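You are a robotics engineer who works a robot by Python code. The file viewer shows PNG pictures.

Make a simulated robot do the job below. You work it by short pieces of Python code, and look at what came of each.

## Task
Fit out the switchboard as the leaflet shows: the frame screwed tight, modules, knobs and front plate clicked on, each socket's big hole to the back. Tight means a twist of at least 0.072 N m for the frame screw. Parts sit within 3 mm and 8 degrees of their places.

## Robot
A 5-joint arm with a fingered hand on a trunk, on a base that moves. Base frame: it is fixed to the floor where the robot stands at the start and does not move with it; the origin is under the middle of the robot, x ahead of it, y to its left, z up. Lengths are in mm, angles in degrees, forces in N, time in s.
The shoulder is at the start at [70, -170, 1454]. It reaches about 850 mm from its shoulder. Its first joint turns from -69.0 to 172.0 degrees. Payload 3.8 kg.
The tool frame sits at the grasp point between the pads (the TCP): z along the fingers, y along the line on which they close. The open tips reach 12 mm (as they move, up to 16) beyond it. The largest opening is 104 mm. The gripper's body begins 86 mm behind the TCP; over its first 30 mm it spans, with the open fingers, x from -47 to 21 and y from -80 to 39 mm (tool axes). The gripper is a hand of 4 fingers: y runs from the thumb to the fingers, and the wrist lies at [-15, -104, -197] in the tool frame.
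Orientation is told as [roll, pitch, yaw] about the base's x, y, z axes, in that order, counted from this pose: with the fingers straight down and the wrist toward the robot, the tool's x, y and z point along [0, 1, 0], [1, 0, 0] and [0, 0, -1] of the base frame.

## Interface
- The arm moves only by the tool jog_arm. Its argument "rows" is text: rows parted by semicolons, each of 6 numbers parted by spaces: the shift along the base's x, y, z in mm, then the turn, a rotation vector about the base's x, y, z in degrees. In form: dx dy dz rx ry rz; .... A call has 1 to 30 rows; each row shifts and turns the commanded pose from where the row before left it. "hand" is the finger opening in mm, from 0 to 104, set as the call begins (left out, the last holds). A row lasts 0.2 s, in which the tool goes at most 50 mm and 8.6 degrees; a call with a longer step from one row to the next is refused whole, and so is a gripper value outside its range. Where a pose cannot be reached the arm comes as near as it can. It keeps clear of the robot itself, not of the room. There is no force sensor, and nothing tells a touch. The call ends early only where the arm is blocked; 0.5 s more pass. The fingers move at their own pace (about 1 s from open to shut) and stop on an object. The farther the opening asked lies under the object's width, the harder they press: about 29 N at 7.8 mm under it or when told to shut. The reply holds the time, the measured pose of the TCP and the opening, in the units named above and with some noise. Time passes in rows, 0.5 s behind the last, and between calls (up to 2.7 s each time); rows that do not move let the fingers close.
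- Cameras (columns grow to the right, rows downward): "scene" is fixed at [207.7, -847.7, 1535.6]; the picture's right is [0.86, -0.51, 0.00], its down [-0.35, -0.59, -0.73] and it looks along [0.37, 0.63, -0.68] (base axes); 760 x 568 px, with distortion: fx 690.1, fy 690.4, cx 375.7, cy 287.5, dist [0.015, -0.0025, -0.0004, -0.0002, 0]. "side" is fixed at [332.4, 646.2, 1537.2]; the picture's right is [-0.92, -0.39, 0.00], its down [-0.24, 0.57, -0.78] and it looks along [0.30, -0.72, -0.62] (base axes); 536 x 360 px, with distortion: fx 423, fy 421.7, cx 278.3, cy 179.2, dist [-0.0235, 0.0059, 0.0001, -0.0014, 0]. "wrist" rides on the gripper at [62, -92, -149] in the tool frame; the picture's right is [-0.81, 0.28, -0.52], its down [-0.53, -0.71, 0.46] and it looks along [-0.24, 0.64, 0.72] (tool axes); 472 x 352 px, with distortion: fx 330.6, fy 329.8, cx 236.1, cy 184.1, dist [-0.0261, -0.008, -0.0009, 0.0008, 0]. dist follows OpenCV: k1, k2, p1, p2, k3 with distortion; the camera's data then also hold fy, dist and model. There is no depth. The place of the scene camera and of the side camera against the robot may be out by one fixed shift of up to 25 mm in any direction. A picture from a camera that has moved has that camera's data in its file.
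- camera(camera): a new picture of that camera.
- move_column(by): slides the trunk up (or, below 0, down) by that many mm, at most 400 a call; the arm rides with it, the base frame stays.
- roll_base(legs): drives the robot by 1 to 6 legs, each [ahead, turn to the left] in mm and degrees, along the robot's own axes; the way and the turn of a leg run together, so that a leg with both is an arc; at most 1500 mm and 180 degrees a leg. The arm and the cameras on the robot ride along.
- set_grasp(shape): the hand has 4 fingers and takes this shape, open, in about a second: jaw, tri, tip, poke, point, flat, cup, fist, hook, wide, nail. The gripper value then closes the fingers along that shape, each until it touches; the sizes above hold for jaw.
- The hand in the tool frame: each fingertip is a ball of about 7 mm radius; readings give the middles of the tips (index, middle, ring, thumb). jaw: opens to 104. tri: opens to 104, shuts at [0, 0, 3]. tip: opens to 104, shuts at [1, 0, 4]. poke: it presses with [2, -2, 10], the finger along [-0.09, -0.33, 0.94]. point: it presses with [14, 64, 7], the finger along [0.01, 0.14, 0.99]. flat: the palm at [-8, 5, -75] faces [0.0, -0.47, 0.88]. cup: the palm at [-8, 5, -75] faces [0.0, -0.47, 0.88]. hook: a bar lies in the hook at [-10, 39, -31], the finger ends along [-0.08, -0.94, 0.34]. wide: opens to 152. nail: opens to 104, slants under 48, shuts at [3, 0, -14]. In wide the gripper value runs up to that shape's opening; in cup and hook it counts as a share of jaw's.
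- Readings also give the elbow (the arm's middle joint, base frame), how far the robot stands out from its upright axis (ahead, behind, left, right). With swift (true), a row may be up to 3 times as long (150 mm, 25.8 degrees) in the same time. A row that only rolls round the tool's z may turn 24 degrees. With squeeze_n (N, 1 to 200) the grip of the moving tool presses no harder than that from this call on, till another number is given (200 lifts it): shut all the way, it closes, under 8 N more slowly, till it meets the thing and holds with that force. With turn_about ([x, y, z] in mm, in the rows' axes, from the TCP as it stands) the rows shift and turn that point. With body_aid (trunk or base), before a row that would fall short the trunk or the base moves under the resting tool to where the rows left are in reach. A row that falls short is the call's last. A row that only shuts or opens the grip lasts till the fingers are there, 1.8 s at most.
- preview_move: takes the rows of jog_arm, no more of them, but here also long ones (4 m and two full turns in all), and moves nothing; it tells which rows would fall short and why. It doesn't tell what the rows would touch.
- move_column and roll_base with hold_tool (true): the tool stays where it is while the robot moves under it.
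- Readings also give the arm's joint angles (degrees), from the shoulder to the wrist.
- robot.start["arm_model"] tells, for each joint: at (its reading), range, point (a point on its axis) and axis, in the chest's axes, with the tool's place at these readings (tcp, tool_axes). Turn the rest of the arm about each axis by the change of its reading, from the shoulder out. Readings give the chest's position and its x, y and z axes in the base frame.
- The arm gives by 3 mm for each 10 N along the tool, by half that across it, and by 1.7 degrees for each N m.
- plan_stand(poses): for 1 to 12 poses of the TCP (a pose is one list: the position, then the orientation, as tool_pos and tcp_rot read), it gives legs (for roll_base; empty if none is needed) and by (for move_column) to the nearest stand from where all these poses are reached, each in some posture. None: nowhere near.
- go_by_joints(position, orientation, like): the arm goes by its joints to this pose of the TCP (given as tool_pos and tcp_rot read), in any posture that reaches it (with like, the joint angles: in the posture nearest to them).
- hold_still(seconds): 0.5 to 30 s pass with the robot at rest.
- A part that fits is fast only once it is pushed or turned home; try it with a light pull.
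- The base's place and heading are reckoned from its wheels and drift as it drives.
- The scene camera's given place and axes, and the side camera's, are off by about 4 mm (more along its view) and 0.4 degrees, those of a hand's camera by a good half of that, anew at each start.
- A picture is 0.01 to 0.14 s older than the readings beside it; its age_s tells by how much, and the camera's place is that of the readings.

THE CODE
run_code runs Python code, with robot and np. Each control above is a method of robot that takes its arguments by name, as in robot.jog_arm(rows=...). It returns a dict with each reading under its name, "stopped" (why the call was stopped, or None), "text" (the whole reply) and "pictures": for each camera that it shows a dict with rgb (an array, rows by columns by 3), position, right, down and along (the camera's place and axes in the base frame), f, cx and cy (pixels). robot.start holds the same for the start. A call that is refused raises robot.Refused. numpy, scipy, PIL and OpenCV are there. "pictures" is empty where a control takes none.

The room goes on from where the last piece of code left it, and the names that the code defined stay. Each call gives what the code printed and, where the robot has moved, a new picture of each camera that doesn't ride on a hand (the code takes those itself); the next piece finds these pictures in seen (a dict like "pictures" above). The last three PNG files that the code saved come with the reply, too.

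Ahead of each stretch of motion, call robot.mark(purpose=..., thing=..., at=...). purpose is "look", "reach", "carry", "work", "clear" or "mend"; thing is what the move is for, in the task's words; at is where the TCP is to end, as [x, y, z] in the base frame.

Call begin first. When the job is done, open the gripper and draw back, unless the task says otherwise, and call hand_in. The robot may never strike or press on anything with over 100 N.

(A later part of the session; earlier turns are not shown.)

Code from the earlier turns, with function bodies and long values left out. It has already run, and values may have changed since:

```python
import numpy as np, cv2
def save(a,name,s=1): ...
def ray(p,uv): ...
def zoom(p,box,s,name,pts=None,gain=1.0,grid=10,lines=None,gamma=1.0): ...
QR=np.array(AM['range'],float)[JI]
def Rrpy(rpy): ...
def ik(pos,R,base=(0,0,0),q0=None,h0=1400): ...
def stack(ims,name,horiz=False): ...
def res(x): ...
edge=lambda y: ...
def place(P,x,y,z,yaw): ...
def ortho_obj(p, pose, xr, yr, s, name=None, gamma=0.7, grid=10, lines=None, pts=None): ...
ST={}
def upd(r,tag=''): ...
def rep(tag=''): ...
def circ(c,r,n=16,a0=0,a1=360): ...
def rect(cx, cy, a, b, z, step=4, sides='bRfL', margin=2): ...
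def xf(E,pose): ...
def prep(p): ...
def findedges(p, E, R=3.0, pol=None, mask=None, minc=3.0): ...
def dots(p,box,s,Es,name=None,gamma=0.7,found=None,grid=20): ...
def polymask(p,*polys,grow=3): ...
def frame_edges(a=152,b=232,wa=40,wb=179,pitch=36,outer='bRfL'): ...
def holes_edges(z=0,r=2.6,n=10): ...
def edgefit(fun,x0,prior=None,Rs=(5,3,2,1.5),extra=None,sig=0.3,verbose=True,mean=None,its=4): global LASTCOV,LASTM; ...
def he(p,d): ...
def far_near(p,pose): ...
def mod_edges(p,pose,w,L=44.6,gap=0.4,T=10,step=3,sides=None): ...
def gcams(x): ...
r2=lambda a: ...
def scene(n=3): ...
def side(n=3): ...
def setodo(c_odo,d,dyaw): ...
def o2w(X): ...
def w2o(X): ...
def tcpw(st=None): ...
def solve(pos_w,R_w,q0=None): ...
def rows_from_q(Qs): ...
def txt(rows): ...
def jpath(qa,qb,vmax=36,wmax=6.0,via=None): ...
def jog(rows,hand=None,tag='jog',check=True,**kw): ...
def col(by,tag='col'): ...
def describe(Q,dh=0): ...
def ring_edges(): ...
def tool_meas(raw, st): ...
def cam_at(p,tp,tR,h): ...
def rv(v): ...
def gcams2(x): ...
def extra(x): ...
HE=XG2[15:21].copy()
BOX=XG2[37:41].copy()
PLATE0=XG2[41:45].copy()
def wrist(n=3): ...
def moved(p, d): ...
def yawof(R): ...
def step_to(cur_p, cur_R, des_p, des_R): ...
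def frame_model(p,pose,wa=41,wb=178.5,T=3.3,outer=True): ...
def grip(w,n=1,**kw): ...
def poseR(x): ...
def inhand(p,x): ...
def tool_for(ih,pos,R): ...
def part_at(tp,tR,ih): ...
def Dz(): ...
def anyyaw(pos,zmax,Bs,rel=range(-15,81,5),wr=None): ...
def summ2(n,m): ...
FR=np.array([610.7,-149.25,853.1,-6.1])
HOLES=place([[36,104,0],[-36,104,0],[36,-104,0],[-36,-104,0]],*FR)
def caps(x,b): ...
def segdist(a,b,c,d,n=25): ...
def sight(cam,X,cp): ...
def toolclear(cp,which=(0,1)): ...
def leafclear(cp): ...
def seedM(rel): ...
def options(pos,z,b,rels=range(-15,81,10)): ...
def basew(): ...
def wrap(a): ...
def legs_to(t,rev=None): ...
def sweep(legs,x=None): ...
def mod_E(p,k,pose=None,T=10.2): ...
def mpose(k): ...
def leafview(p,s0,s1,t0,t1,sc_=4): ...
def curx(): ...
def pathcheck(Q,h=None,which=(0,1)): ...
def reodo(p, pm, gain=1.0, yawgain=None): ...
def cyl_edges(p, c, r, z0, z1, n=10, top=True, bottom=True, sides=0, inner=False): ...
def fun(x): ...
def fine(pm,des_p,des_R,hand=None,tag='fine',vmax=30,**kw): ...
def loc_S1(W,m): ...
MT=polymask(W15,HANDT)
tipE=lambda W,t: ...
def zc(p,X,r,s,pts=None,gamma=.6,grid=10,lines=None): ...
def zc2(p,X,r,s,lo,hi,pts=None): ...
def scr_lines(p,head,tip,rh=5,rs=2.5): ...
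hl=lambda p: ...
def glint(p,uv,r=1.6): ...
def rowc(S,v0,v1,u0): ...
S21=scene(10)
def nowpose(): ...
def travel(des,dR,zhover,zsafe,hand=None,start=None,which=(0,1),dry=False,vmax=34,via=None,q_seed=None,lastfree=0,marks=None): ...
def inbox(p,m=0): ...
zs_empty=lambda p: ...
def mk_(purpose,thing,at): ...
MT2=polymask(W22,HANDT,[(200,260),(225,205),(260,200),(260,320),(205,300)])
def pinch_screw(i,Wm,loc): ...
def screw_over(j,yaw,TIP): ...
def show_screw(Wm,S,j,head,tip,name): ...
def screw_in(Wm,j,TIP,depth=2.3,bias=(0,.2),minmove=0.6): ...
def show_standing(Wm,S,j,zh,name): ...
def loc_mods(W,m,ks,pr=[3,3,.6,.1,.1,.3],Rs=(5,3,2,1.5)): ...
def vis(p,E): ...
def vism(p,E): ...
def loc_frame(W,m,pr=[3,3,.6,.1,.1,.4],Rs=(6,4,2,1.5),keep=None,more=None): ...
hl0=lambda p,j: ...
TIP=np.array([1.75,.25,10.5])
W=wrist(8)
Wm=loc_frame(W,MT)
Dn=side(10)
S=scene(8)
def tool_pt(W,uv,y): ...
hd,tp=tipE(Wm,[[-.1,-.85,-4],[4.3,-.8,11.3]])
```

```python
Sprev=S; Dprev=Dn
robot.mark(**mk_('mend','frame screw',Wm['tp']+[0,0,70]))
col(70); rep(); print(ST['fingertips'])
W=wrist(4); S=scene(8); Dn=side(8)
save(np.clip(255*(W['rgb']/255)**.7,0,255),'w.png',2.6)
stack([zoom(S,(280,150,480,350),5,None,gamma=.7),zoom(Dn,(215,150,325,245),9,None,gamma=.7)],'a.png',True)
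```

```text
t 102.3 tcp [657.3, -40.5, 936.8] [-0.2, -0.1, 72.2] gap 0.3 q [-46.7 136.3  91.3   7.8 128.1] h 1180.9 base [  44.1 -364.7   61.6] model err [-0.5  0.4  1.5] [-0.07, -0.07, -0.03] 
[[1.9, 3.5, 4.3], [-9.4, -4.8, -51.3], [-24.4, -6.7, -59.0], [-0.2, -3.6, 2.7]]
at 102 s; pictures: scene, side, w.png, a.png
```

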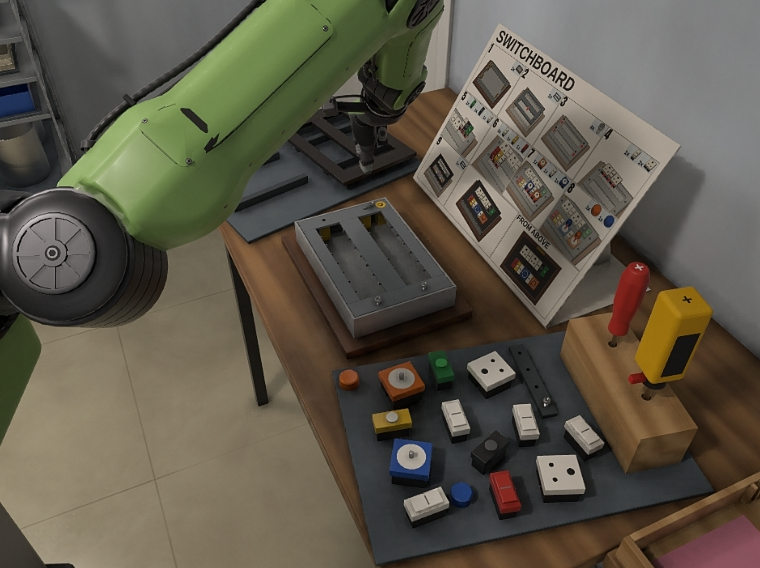

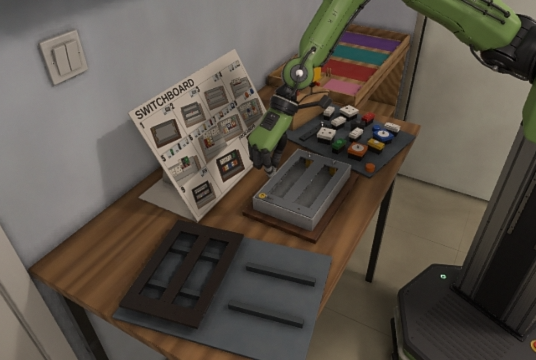

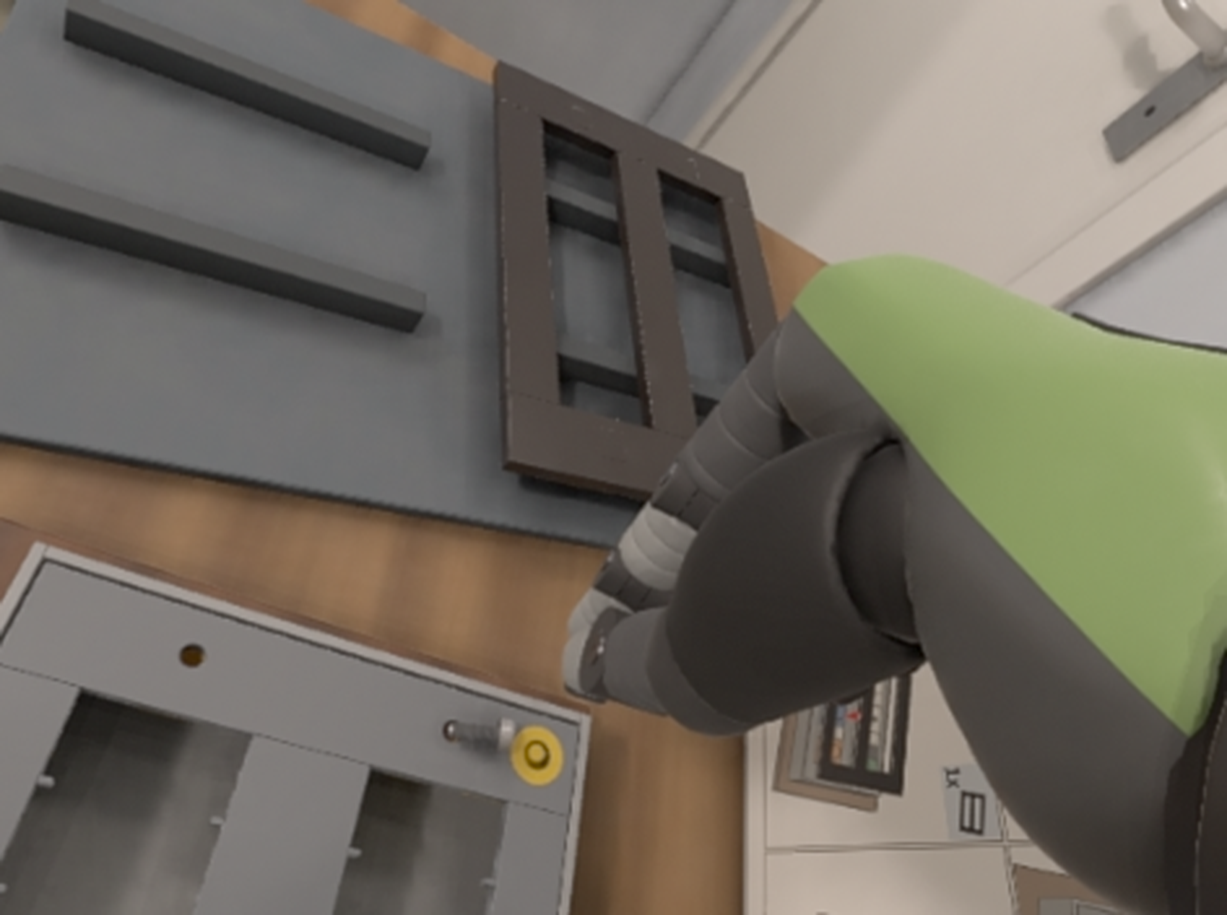

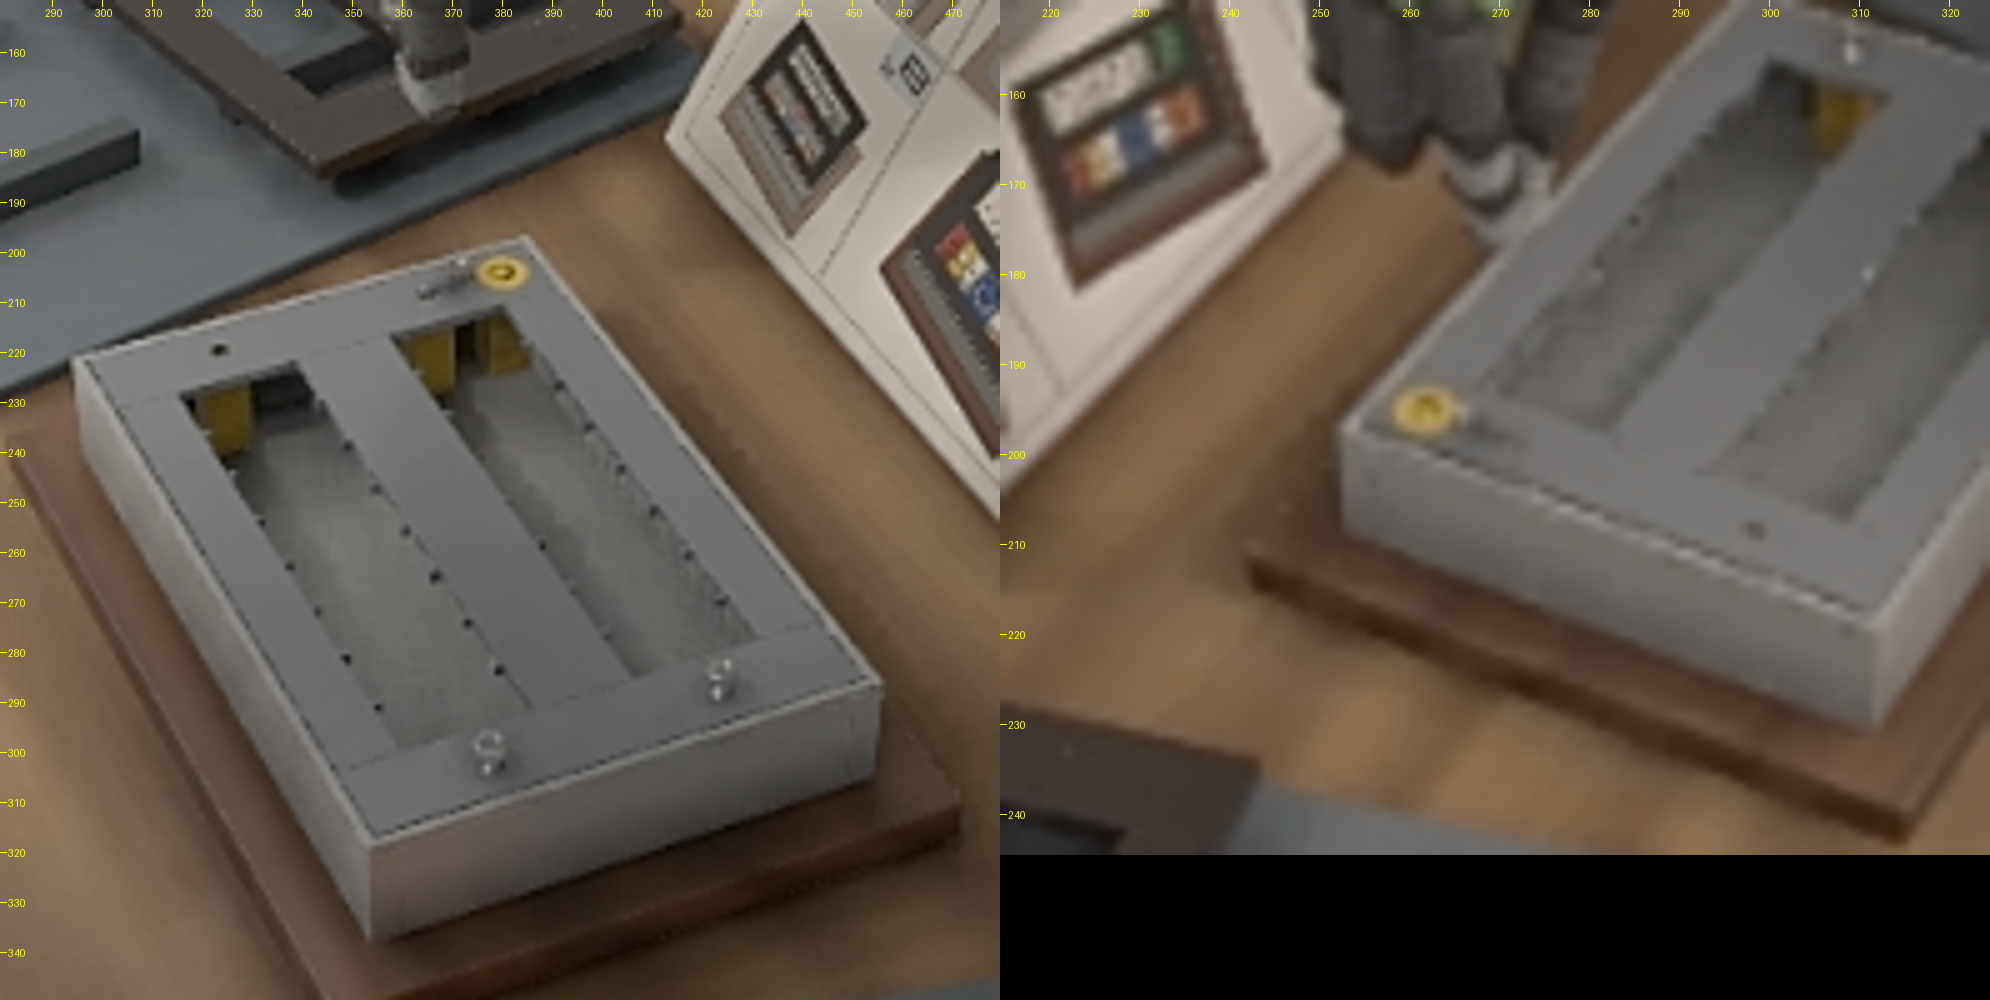

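```python
W=wrist(10); Wl=loc_frame(W,MT); S=scene(12); Sl=S
stack([ortho_obj(Wl,FR+[0,0,3.5,0],(25,70),(90,122),18,grid=5),ortho_obj(S,FR+[0,0,3.5,0],(25,70),(90,122),18,grid=5)],'a.png',True)
def Rroll(yaw,rho): return Rrpy([0,0,yaw])@rv([0,rho,0])   # rho>0: tool z tips toward tool +x
hp=place([[52,105.5,5]],*FR)[0]
for rho in (0,10,20,30,40):
    x,e=solve(hp,Rroll(86,rho)); print('pick',rho,x,round(e,2),leafclear(caps(x,basew())))
for yaw in (50,60,70,80,90,100,110,120):
    for rho in (-40,-50,-60):
        x,e=solve(HOLES[0]+[0,0,16],Rroll(yaw,rho))
        if e<.5: print('place',yaw,rho,x)
```

```text
fit [(66, 51), (63, 63), (16, 0)]
[0.17, -0.65, -0.25, 0.03, -0.0, -0.02] tcp [659.9 -50.1 936. ] [-0.1 -0.1 71.8]
pick 0 [ -40.   135.9   81.3   30.   117.7 1024.9] 0.0 (np.float64(126.09184126925959), 'fing')
pick 10 [-30.4 139.5  66.8  58.  130.  880.9] 17.33 (np.float64(130.73095725053935), 'hand')
pick 20 [-27.8 135.3  69.8  62.3 134.1 890.5] 49.19 (np.float64(134.60803900688038), 'wrist')
pick 30 [-26.2 130.5  71.7  66.3 137.9 900.9] 77.98 (np.float64(119.29499565478906), 'fore')
pick 40 [-24.7 125.7  72.9  70.2 141.9 907.3] 103.96 (np.float64(101.89603687746057), 'fore')
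place 90 -40 [ -50.3  142.2  110.5  -35.6   96.  1129.7]
place 90 -50 [ -53.9  145.8  114.   -49.9   94.1 1127.6]
place 100 -40 [ -39.   133.7  111.4  -23.2   80.4 1079.4]
place 100 -50 [ -36.6  133.9  117.2  -35.1   74.4 1051.5]
place 100 -60 [ -33.1  134.4  122.   -45.1   68.4 1011. ]
place 110 -40 [ -32.9  127.7  109.   -10.7   68.5 1055.3]
place 110 -50 [ -28.9  125.2  115.3  -21.8   60.3 1027.9]
place 110 -60 [-23.6 122.9 120.4 -30.6  52.2 986. ]
place 120 -40 [ -29.2  124.   104.9    2.6   59.5 1037.2]
place 120 -50 [ -25.2  118.9  111.3   -8.3   49.4 1021.3]
place 120 -60 [-19.9 113.4 116.5 -16.7  38.9 992.3]
at 102 s; pictures: a.png
```

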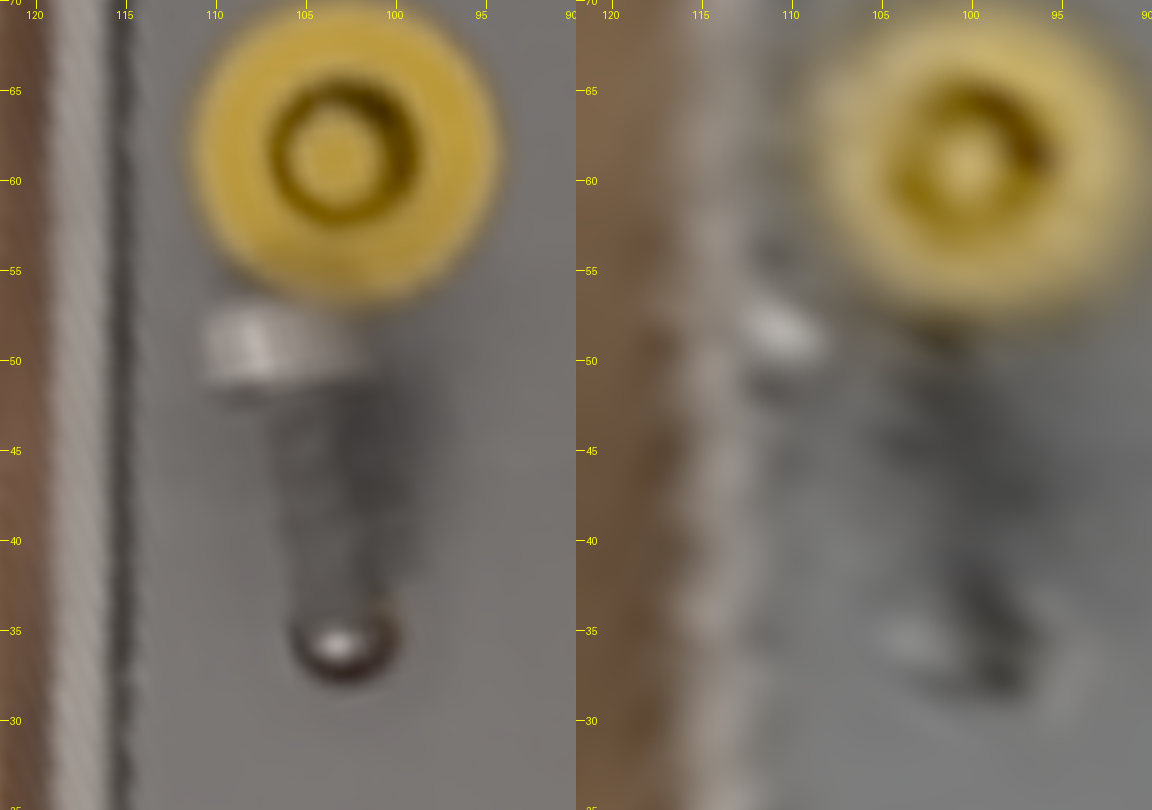

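```python
hp=place([[50.6,105.6,4.8]],*FR)[0]; print(hp)
b0=basew()
def marg(x): return np.minimum(x[:5]-QR[:,0],QR[:,1]-x[:5]).min()
for s,T in [(100,0),(150,0),(200,0),(250,0),(300,0),(150,-10),(200,-10),(250,-10),(200,10),(250,10),(300,10)]:
    a=np.radians(b0[2]+T/2); b=np.array([b0[0]+s*np.cos(a),b0[1]+s*np.sin(a),b0[2]+T]); o=[]
    for rho in (20,30,38):
        x,e=ik(hp+[0,0,5],Rroll(90,rho),b,seedM(30)+[0,20,-30,30,20],1100)
        o.append((rho,int(x[5]),int(marg(x)),int(x[2]),int(leafclear(caps(x,b))[0])) if e<.5 else None)
    o2=[]
    for yaw in (60,75,90,105,120):
        x,e=ik(HOLES[0]+[0,0,16],Rroll(yaw,-47),b,seedM(0)+[0,20,20,-30,0],1200)
        if e<.5: o2.append((yaw,int(x[5]),int(marg(x))))
    print(s,T,b,'edge %.0f'%(edge(b[1])-b[0]),o,o2)
```

```text
[672.2 -49.6 857.9]
100 0 [  92.  -280.7   61.2] edge 322 [(20, 1102, 24, 83, 95), (30, 994, 25, 74, 61), None] [(90, 1122, 11), (105, 1151, 16), (120, 1191, 26)]
150 0 [ 116.1 -236.9   61.2] edge 303 [(20, 1184, 17, 88, 95), (30, 1134, 21, 82, 61), (38, 1077, 26, 78, 33)] [(90, 1150, 5), (105, 1251, 21), (120, 1262, 27)]
200 0 [ 140.2 -193.1   61.2] edge 284 [(20, 1240, 12, 91, 95), (30, 1203, 14, 85, 61), (38, 1165, 17, 81, 33)] [(105, 1379, 33), (120, 1324, 24)]
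250 0 [ 164.3 -149.3   61.2] edge 265 [(20, 1281, 8, 93, 95), (30, 1250, 9, 87, 61), (38, 1219, 11, 83, 33)] [(105, 1458, 33), (120, 1373, 21)]
300 0 [ 188.4 -105.4   61.2] edge 245 [(20, 1313, 4, 93, 95), (30, 1286, 5, 88, 61), (38, 1258, 6, 84, 33)] [(120, 1411, 19)]
150 -10 [ 127.3 -243.7   51.2] edge 291 [None, None, None] [(90, 1074, 2), (105, 1067, 5), (120, 1107, 13)]
200 -10 [ 155.1 -202.1   51.2] edge 268 [(20, 1130, 24, 101, 95), (30, 1063, 24, 95, 61), None] [(105, 1129, 1), (120, 1185, 13)]
250 -10 [ 183.  -160.6   51.2] edge 245 [(20, 1202, 16, 104, 95), (30, 1165, 18, 99, 61), (38, 1123, 22, 95, 33)] [(105, 1237, 9), (120, 1252, 16)]
200 10 [ 124.6 -185.3   71.2] edge 300 [(20, 1300, 8, 80, 95), (30, 1265, 9, 74, 61), (38, 1231, 11, 69, 33)] [(60, 1189, 3), (120, 1438, 28)]
250 10 [ 144.8 -139.6   71.2] edge 285 [(20, 1329, 5, 80, 95), (30, 1296, 5, 75, 61), (38, 1266, 6, 70, 33)] [(120, 1473, 27)]
300 10 [164.9 -93.8  71.2] edge 270 [(20, 1351, 2, 80, 95), (30, 1320, 2, 75, 61), (38, 1291, 2, 70, 33)] []
at 102 s; pictures: none, as the robot has not moved
```

```python
reodo(W,Wl,1.0,0)
lg=[[150.,0.]]; sweep(lg)
dRp=Rroll(90,30)@rv([-3,0,0]); BALL=np.array([.4,-.4,3.6]); bc=hp+[-.6,0,2.7]; desp=bc-dRp@BALL
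robot.mark(**mk_('mend','frame screw',desp))
upd(robot.roll_base(legs=lg),'roll'); rep('roll'); print(basew())
W=wrist(3); 
def plate_E(p,pose,T=7.5,wa=46,wb=181):
    far,near=far_near(p,pose); return np.vstack([rect(0,0,166,245.5,0,4,far),rect(0,0,166,245.5,0,4,near)])
dots(W,(0,0,472,352),2,[vis(W,xf(plate_E(W,PLATE0),PLATE0)),vis(W,xf(rect(0,0,160,240,0,3),BOX))],'w.png')
travel(desp,dRp,895,895,dry=True)
```

```text
legs [[150.0, 0.0]] end [ 116.3 -237.5   61.2] tools 315.2 fore leaflet 128.53 fing table legs 454.26
roll t 104.0 tcp [728.6, 88.8, 936.4] [0.0, -0.1, 72.1] gap 0.3 q [-46.6 136.2  91.3   7.8 128. ] h 1180.8 base [ 114.2 -234.2   61.5] model err [-0.2  0.7  1.1] [-0.05, 0.14, -0.03] 
[ 115.1 -239.    61.1]
travel: up 0, n 8, z 914..936, end z 914, h 1181, q [ -42.7  109.7   83.2   50.1  109.6 1130.3]
clear tools 224 fore leaflet 85 fore
at 104 s; pictures: scene, side, w.png
```

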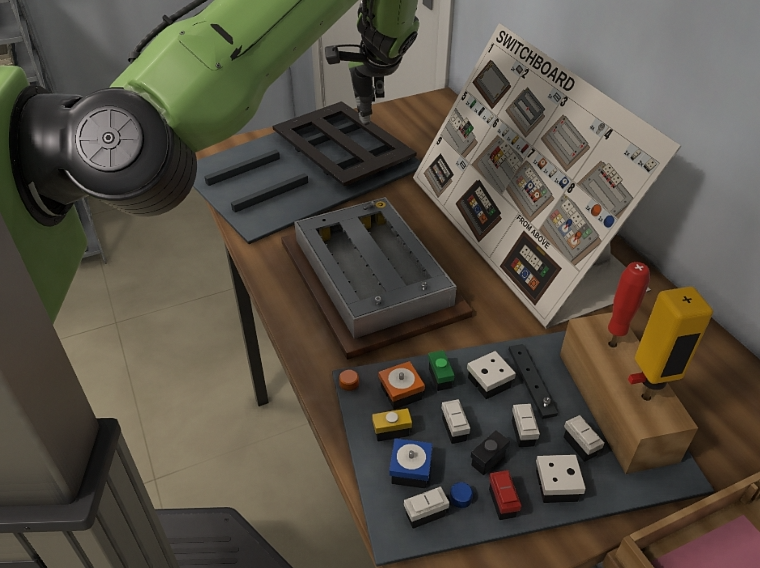

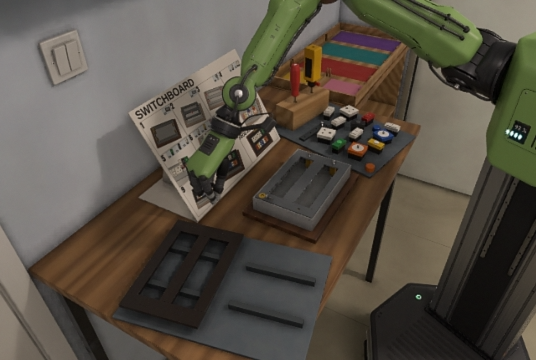

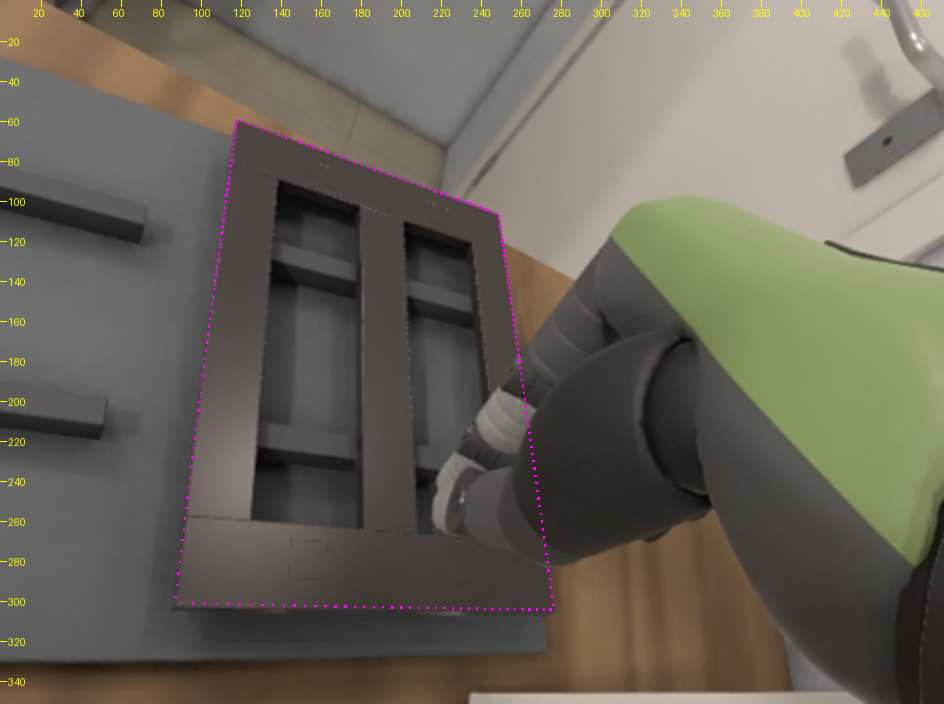

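```python
WPLATE=W
travel(desp,dRp,882,895,hand=20); print(ST['fingertips'])
W=wrist(6); Wm=loc_frame(W,MT2); reodo(W,Wm,1,.5)
tipw=place([[35,103.9,1.2]],*FR)[0]
stack([dots(Wm,(0,0,400,352),2,Wm['E']),zc(Wm,hp,30,11,None,lines=scr_lines(Wm,hp,tipw,4.8,2.2)+hl0(Wm,0),gamma=.6)],'w.png',True)
```

```text
travel: up 0, n 8, z 914..936, end z 914, h 1181, q [ -42.7  109.7   83.2   50.1  109.6 1130.3]
clear tools 224 fore leaflet 85 fore
hover t 107.0 tcp [671.0, -40.7, 883.6] [29.9, -2.9, 88.8] gap 20.3 q [-42.6 109.6  83.4  49.8 109.4] h 1151.3 base [ 114.  -233.8   61.5] model err [-0.1 -1.2 -0.4] [0.11, 0.03, -0.05] 
[[-0.3, 17.6, 4.2], [-8.9, -4.8, -46.8], [-24.9, -6.8, -56.2], [0.1, -18.2, 3.6]]
fit [(49, 49), (62, 62), (0, 0)]
[0.32, 1.34, -0.19, -0.01, 0.04, 0.03] tcp [674.  -48.3 882.4] [29.9 -2.7 88.5]
at 107 s; pictures: scene, side, w.png
```

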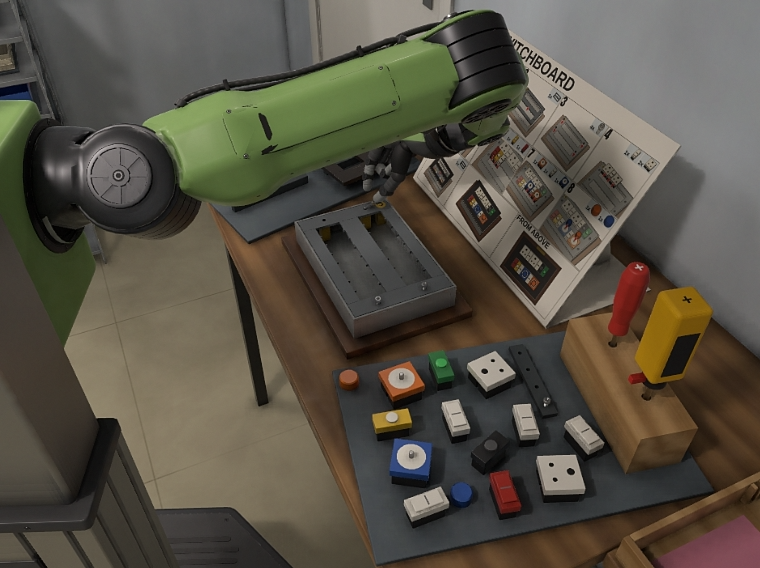

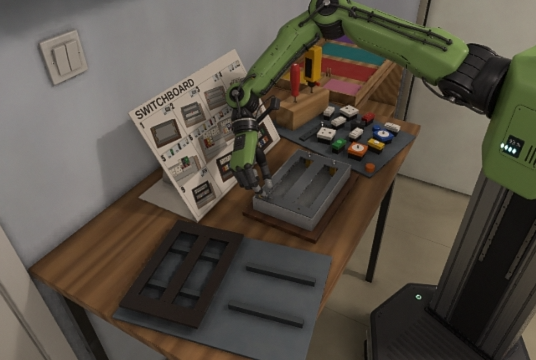

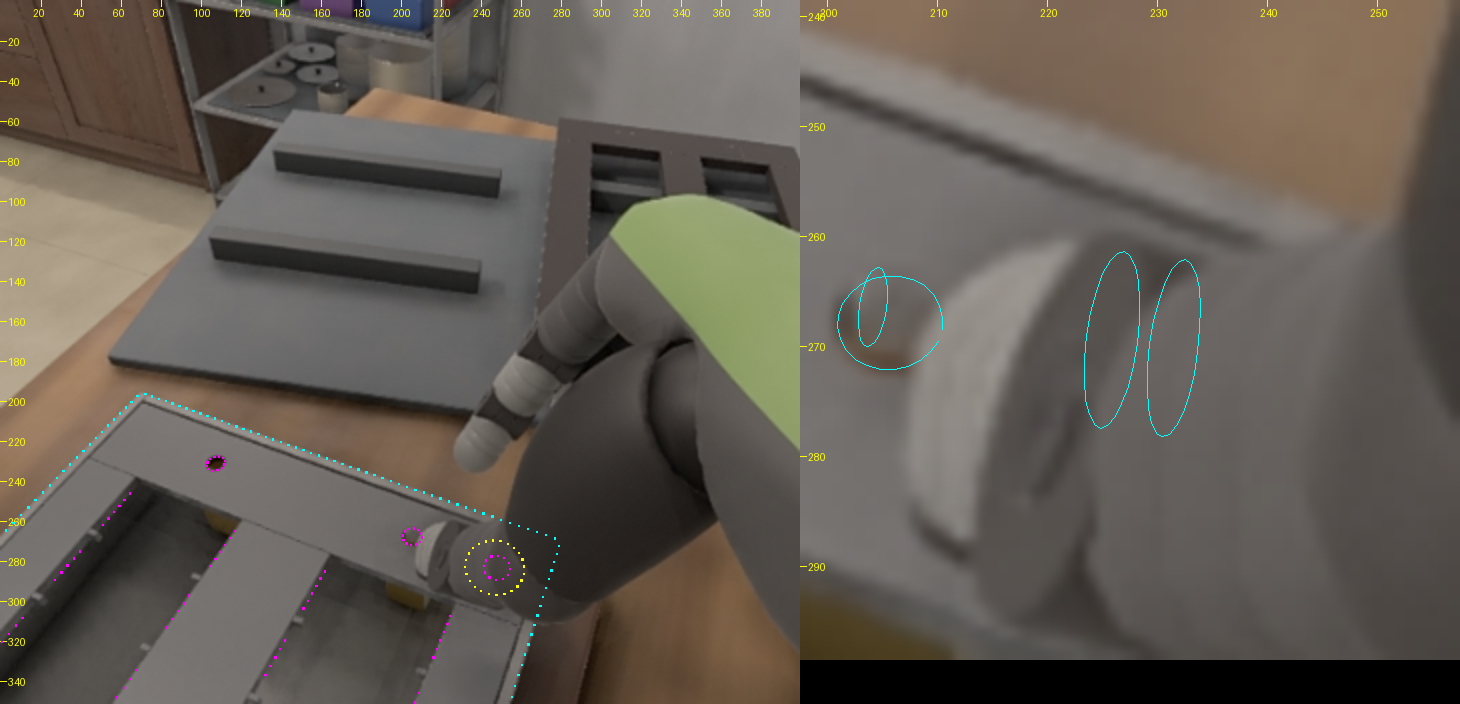

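```python
print(desp)
dh=fine(Wm,desp+[0,0,1],dRp); col(dh); rep(); print(ST['fingertips'],ST['trunk travel left (down, up)'])
W=wrist(8); Wm=loc_frame(W,MT2); S=scene(8)
print('head in tool',Wm['tR'].T@(hp-Wm['tp']),'tips',tipE(Wm,np.array(ST['fingertips'])[[0,3]])-hp)
stack([zc(Wm,hp,28,11,None,gamma=.6,grid=5),zc(Wm,hp,28,11,tipE(Wm,np.array(ST['fingertips'])[[0,3]]),lines=scr_lines(Wm,hp,tipw,4.8,2.2)+hl0(Wm,0),gamma=.6),zc(S,hp,16,19,lines=scr_lines(S,hp,tipw,4.8,2.2))],'w.png',True)
```

```text
[673.8 -49.4 863.5]
rows [[-0.19, -1.12, -1.19, -0.13, 0.1, 0.03]] dh -16.7
 t 108.3 tcp [670.9, -41.8, 865.6] [29.9, -2.8, 88.8] gap 20.0 q [-42.8 109.6  83.3  49.8 109.2] h 1134.8 base [ 114.2 -235.    61.5] model err [-0.8 -0.2 -0.6] [0.12, 0.14, -0.12] 
[[-0.3, 17.6, 4.2], [-8.9, -4.8, -46.8], [-24.9, -6.8, -56.2], [0.1, -18.2, 3.6]] [-585.0, 355.0]
fit [(51, 49), (59, 58), (0, 0)]
[0.65, 0.43, -0.22, 0.0, 0.06, 0.12] tcp [674.  -49.1 864.6] [29.9 -2.7 88.6]
head in tool [-1.9 -0.9  6.7] tips [[  0.3  18.3   3.8]
 [ -0.6 -17.5   2.8]]
at 108 s; pictures: scene, side, w.png
```

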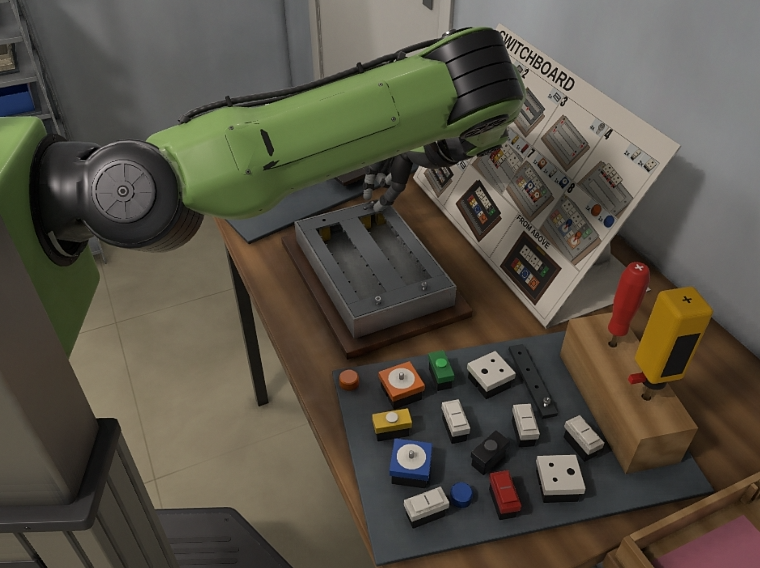

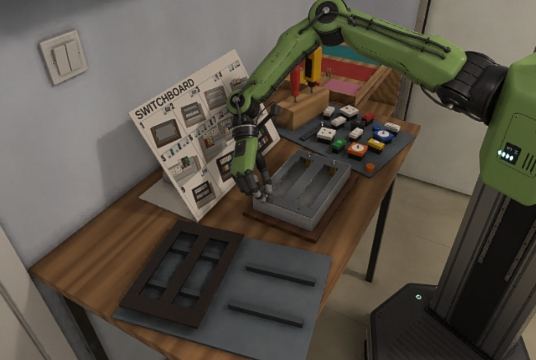

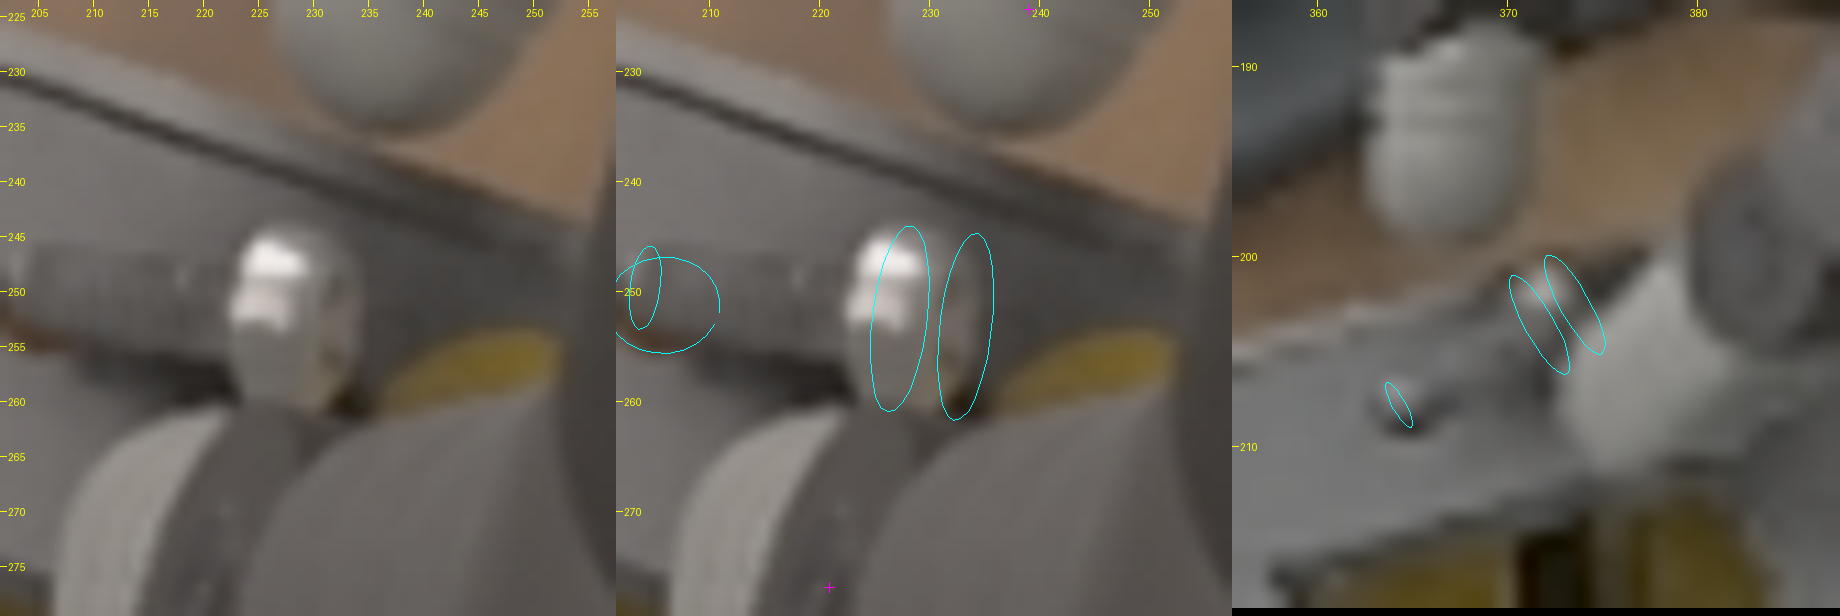

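```python
hp=hp+[-.9,0,0]
dh=fine(Wm,Wm['tp']+[-1.0,-.2,-1.4],Wm['tR']); 
if abs(dh)>.5: col(dh)
rep(); W=wrist(4); Wm=loc_frame(W,MT2); print('tips',tipE(Wm,np.array(ST['fingertips'])[[0,3]])-hp)
im0=zc(Wm,hp,28,11,tipE(Wm,np.array(ST['fingertips'])[[0,3]]),lines=scr_lines(Wm,hp,tipw,4.8,2.4),gamma=.6)
im0.save('w.png')
```

```text
rows [[-1.0, -0.21, -1.38, 0.0, 0.0, -0.0]] dh -0.0
 t 108.9 tcp [671.9, -42.5, 863.6] [29.9, -2.8, 88.8] gap 20.2 q [-42.9 109.5  83.4  49.7 109.1] h 1134.9 base [ 114.2 -235.4   61.5] model err [ 0.8 -0.1 -1.6] [0.11, 0.1, -0.12] 
fit [(51, 47), (60, 60), (0, 0)]
[-0.61, 0.54, 0.83, -0.02, 0.09, 0.13] tcp [673.5 -49.7 863.7] [29.9 -2.7 88.6]
tips [[  0.8  17.7   2.8]
 [  0.1 -16.9   2.3]]
at 109 s; pictures: scene, side, w.png
```

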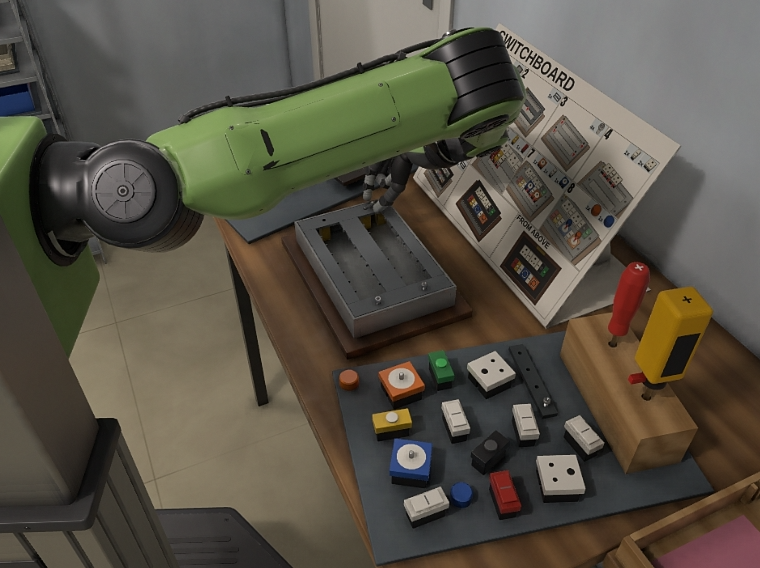

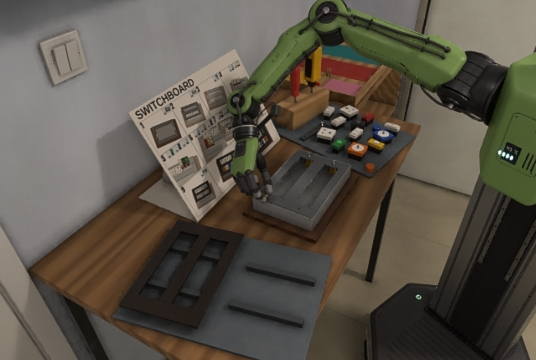

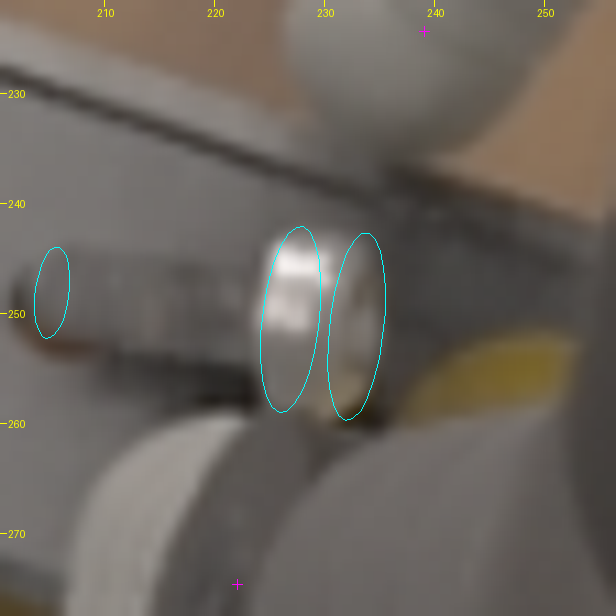

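```python
grip(0,squeeze_n=4); rep()
W=wrist(6); Wm=loc_frame(W,MT); S=scene(6)
stack([zc(Wm,hp,30,11,None,gamma=.6,grid=5),zc(S,hp,16,19)],'w.png',True)
```

```text
grip 0 gap 12.6 tips [[1.6, 13.1, 4.5], [-8.8, -2.8, -52.7], [-24.9, -6.9, -60.1], [0.5, -12.4, 3.3]] t 110.0
 t 110.0 tcp [670.6, -42.3, 864.0] [30.0, -2.9, 88.8] gap 12.6 q [-42.9 109.3  83.7  49.4 108.9] h 1134.8 base [ 114.6 -234.8   61.5] model err [ 0.6 -0.5  0.5] [0.1, 0.17, -0.13] 
fit [(60, 39), (59, 55), (0, 0)]
[0.41, -0.04, -0.12, 0.04, 0.08, 0.15] tcp [673.4 -49.9 862.5] [30.  -2.8 88.6]
at 110 s; pictures: scene, side, w.png
```

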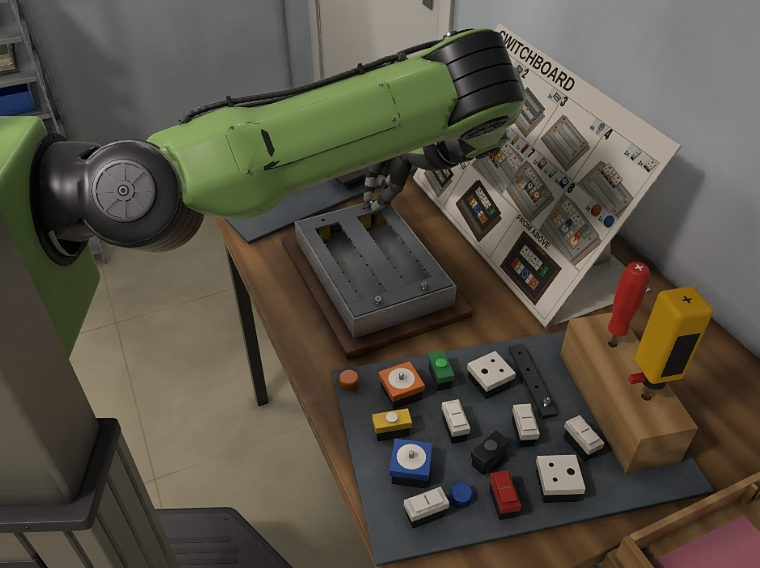

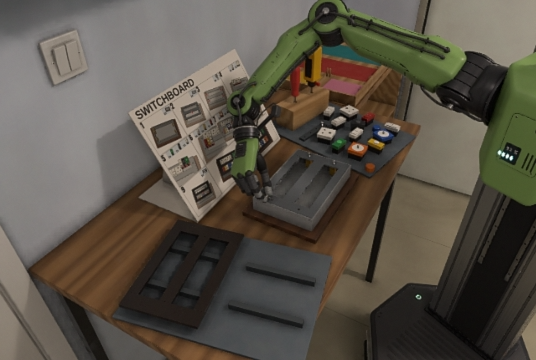

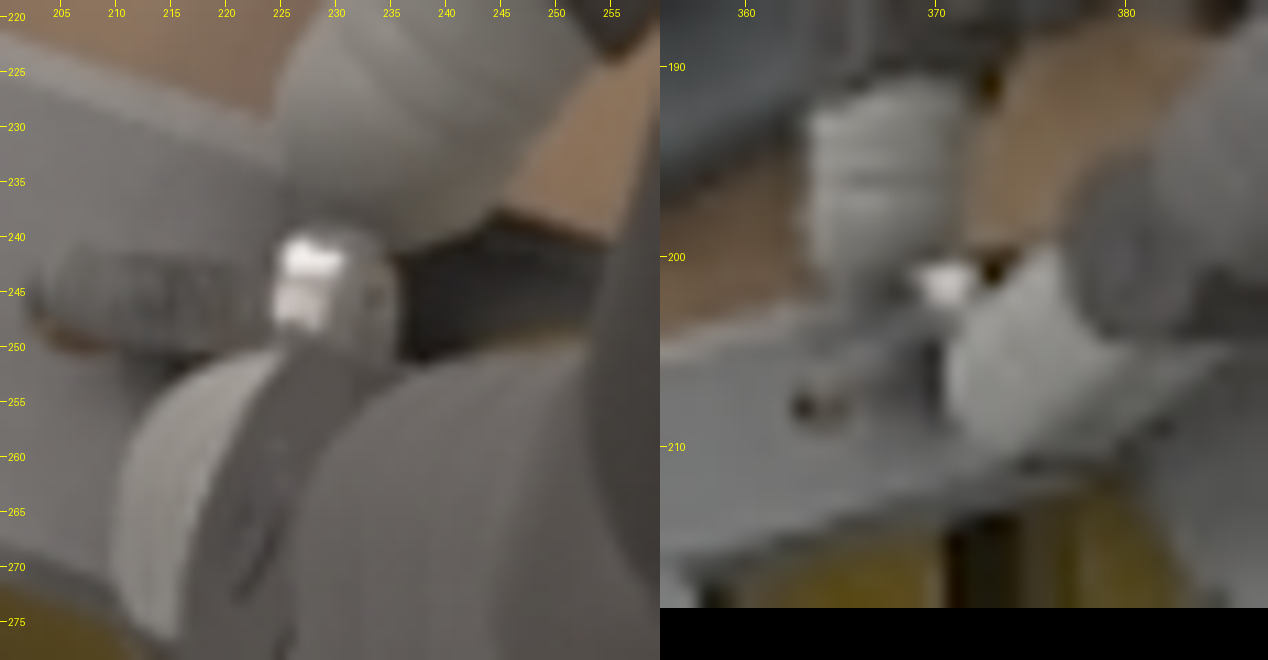

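```python
col(1.2); rep(); print(ST['fingertips'])
W=wrist(6); Wm=loc_frame(W,MT); S=scene(6)
stack([zc(Wm,hp,30,11,None,gamma=.6,grid=5),zc(S,hp,16,19)],'w.png',True)
```

```text
t 110.6 tcp [670.7, -42.2, 864.3] [30.0, -2.9, 88.8] gap 12.5 q [-42.9 109.3  83.7  49.5 109. ] h 1133.8 base [ 114.  -235.    61.5] model err [1.6 0.1 1.7] [0.14, 0.02, -0.12] 
[[1.6, 13.1, 4.5], [-8.9, -2.4, -54.8], [-24.8, -5.9, -61.6], [0.2, -12.1, 1.1]]
fit [(57, 43), (60, 55), (0, 0)]
[0.3, 0.01, -0.22, 0.07, 0.08, 0.13] tcp [673.4 -49.8 862.7] [30.  -2.9 88.6]
at 111 s; pictures: scene, side, w.png
```

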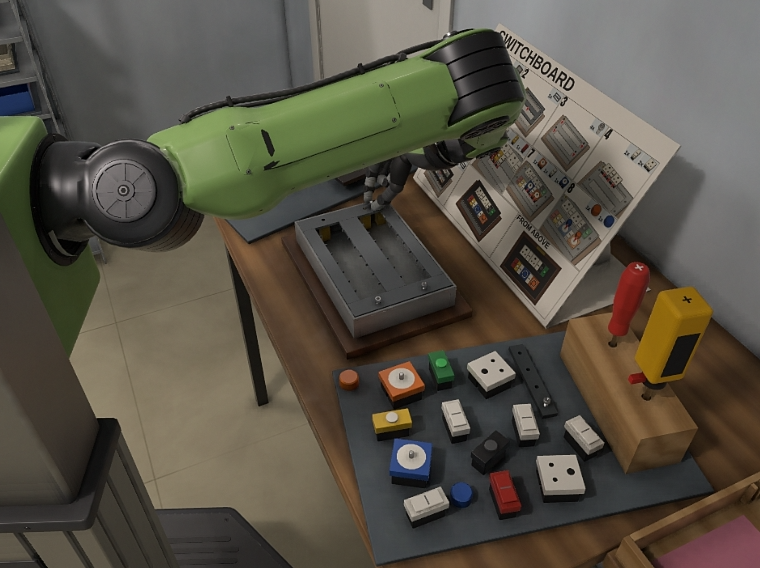

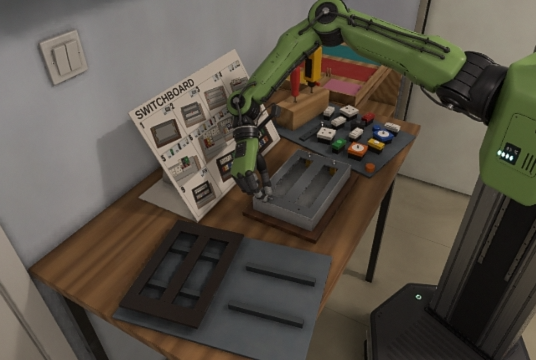

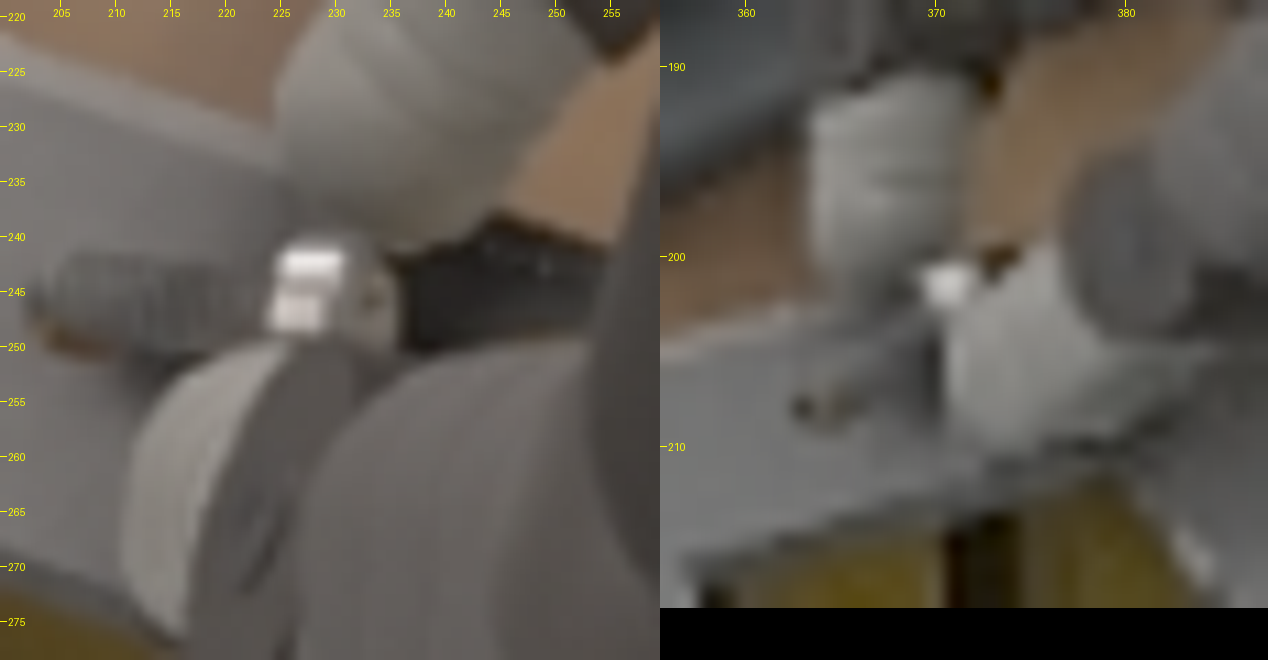

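```python
col(1.3); rep(); print(ST['fingertips'])
W=wrist(6); Wm=loc_frame(W,MT); S=scene(6)
stack([zc(Wm,hp,30,11,None,gamma=.6,grid=5),zc(S,hp,16,19)],'w.png',True)
```

```text
t 111.1 tcp [669.5, -42.4, 864.5] [29.8, -2.8, 88.8] gap 12.5 q [-43.  109.2  83.7  49.2 108.8] h 1137.5 base [ 113.8 -235.1   61.5] model err [-0.1  0.4 -0.3] [0.03, 0.05, 0.02] 
[[0.6, 13.5, 3.7], [-8.9, -2.4, -54.8], [-23.9, -5.5, -62.7], [0.2, -12.1, 1.1]]
fit [(51, 45), (61, 37), (0, 0)]
[1.22, 0.12, -0.56, -0.01, -0.01, 0.02] tcp [673.4 -49.7 863.7] [29.8 -2.7 88.4]
at 111 s; pictures: scene, side, w.png
```

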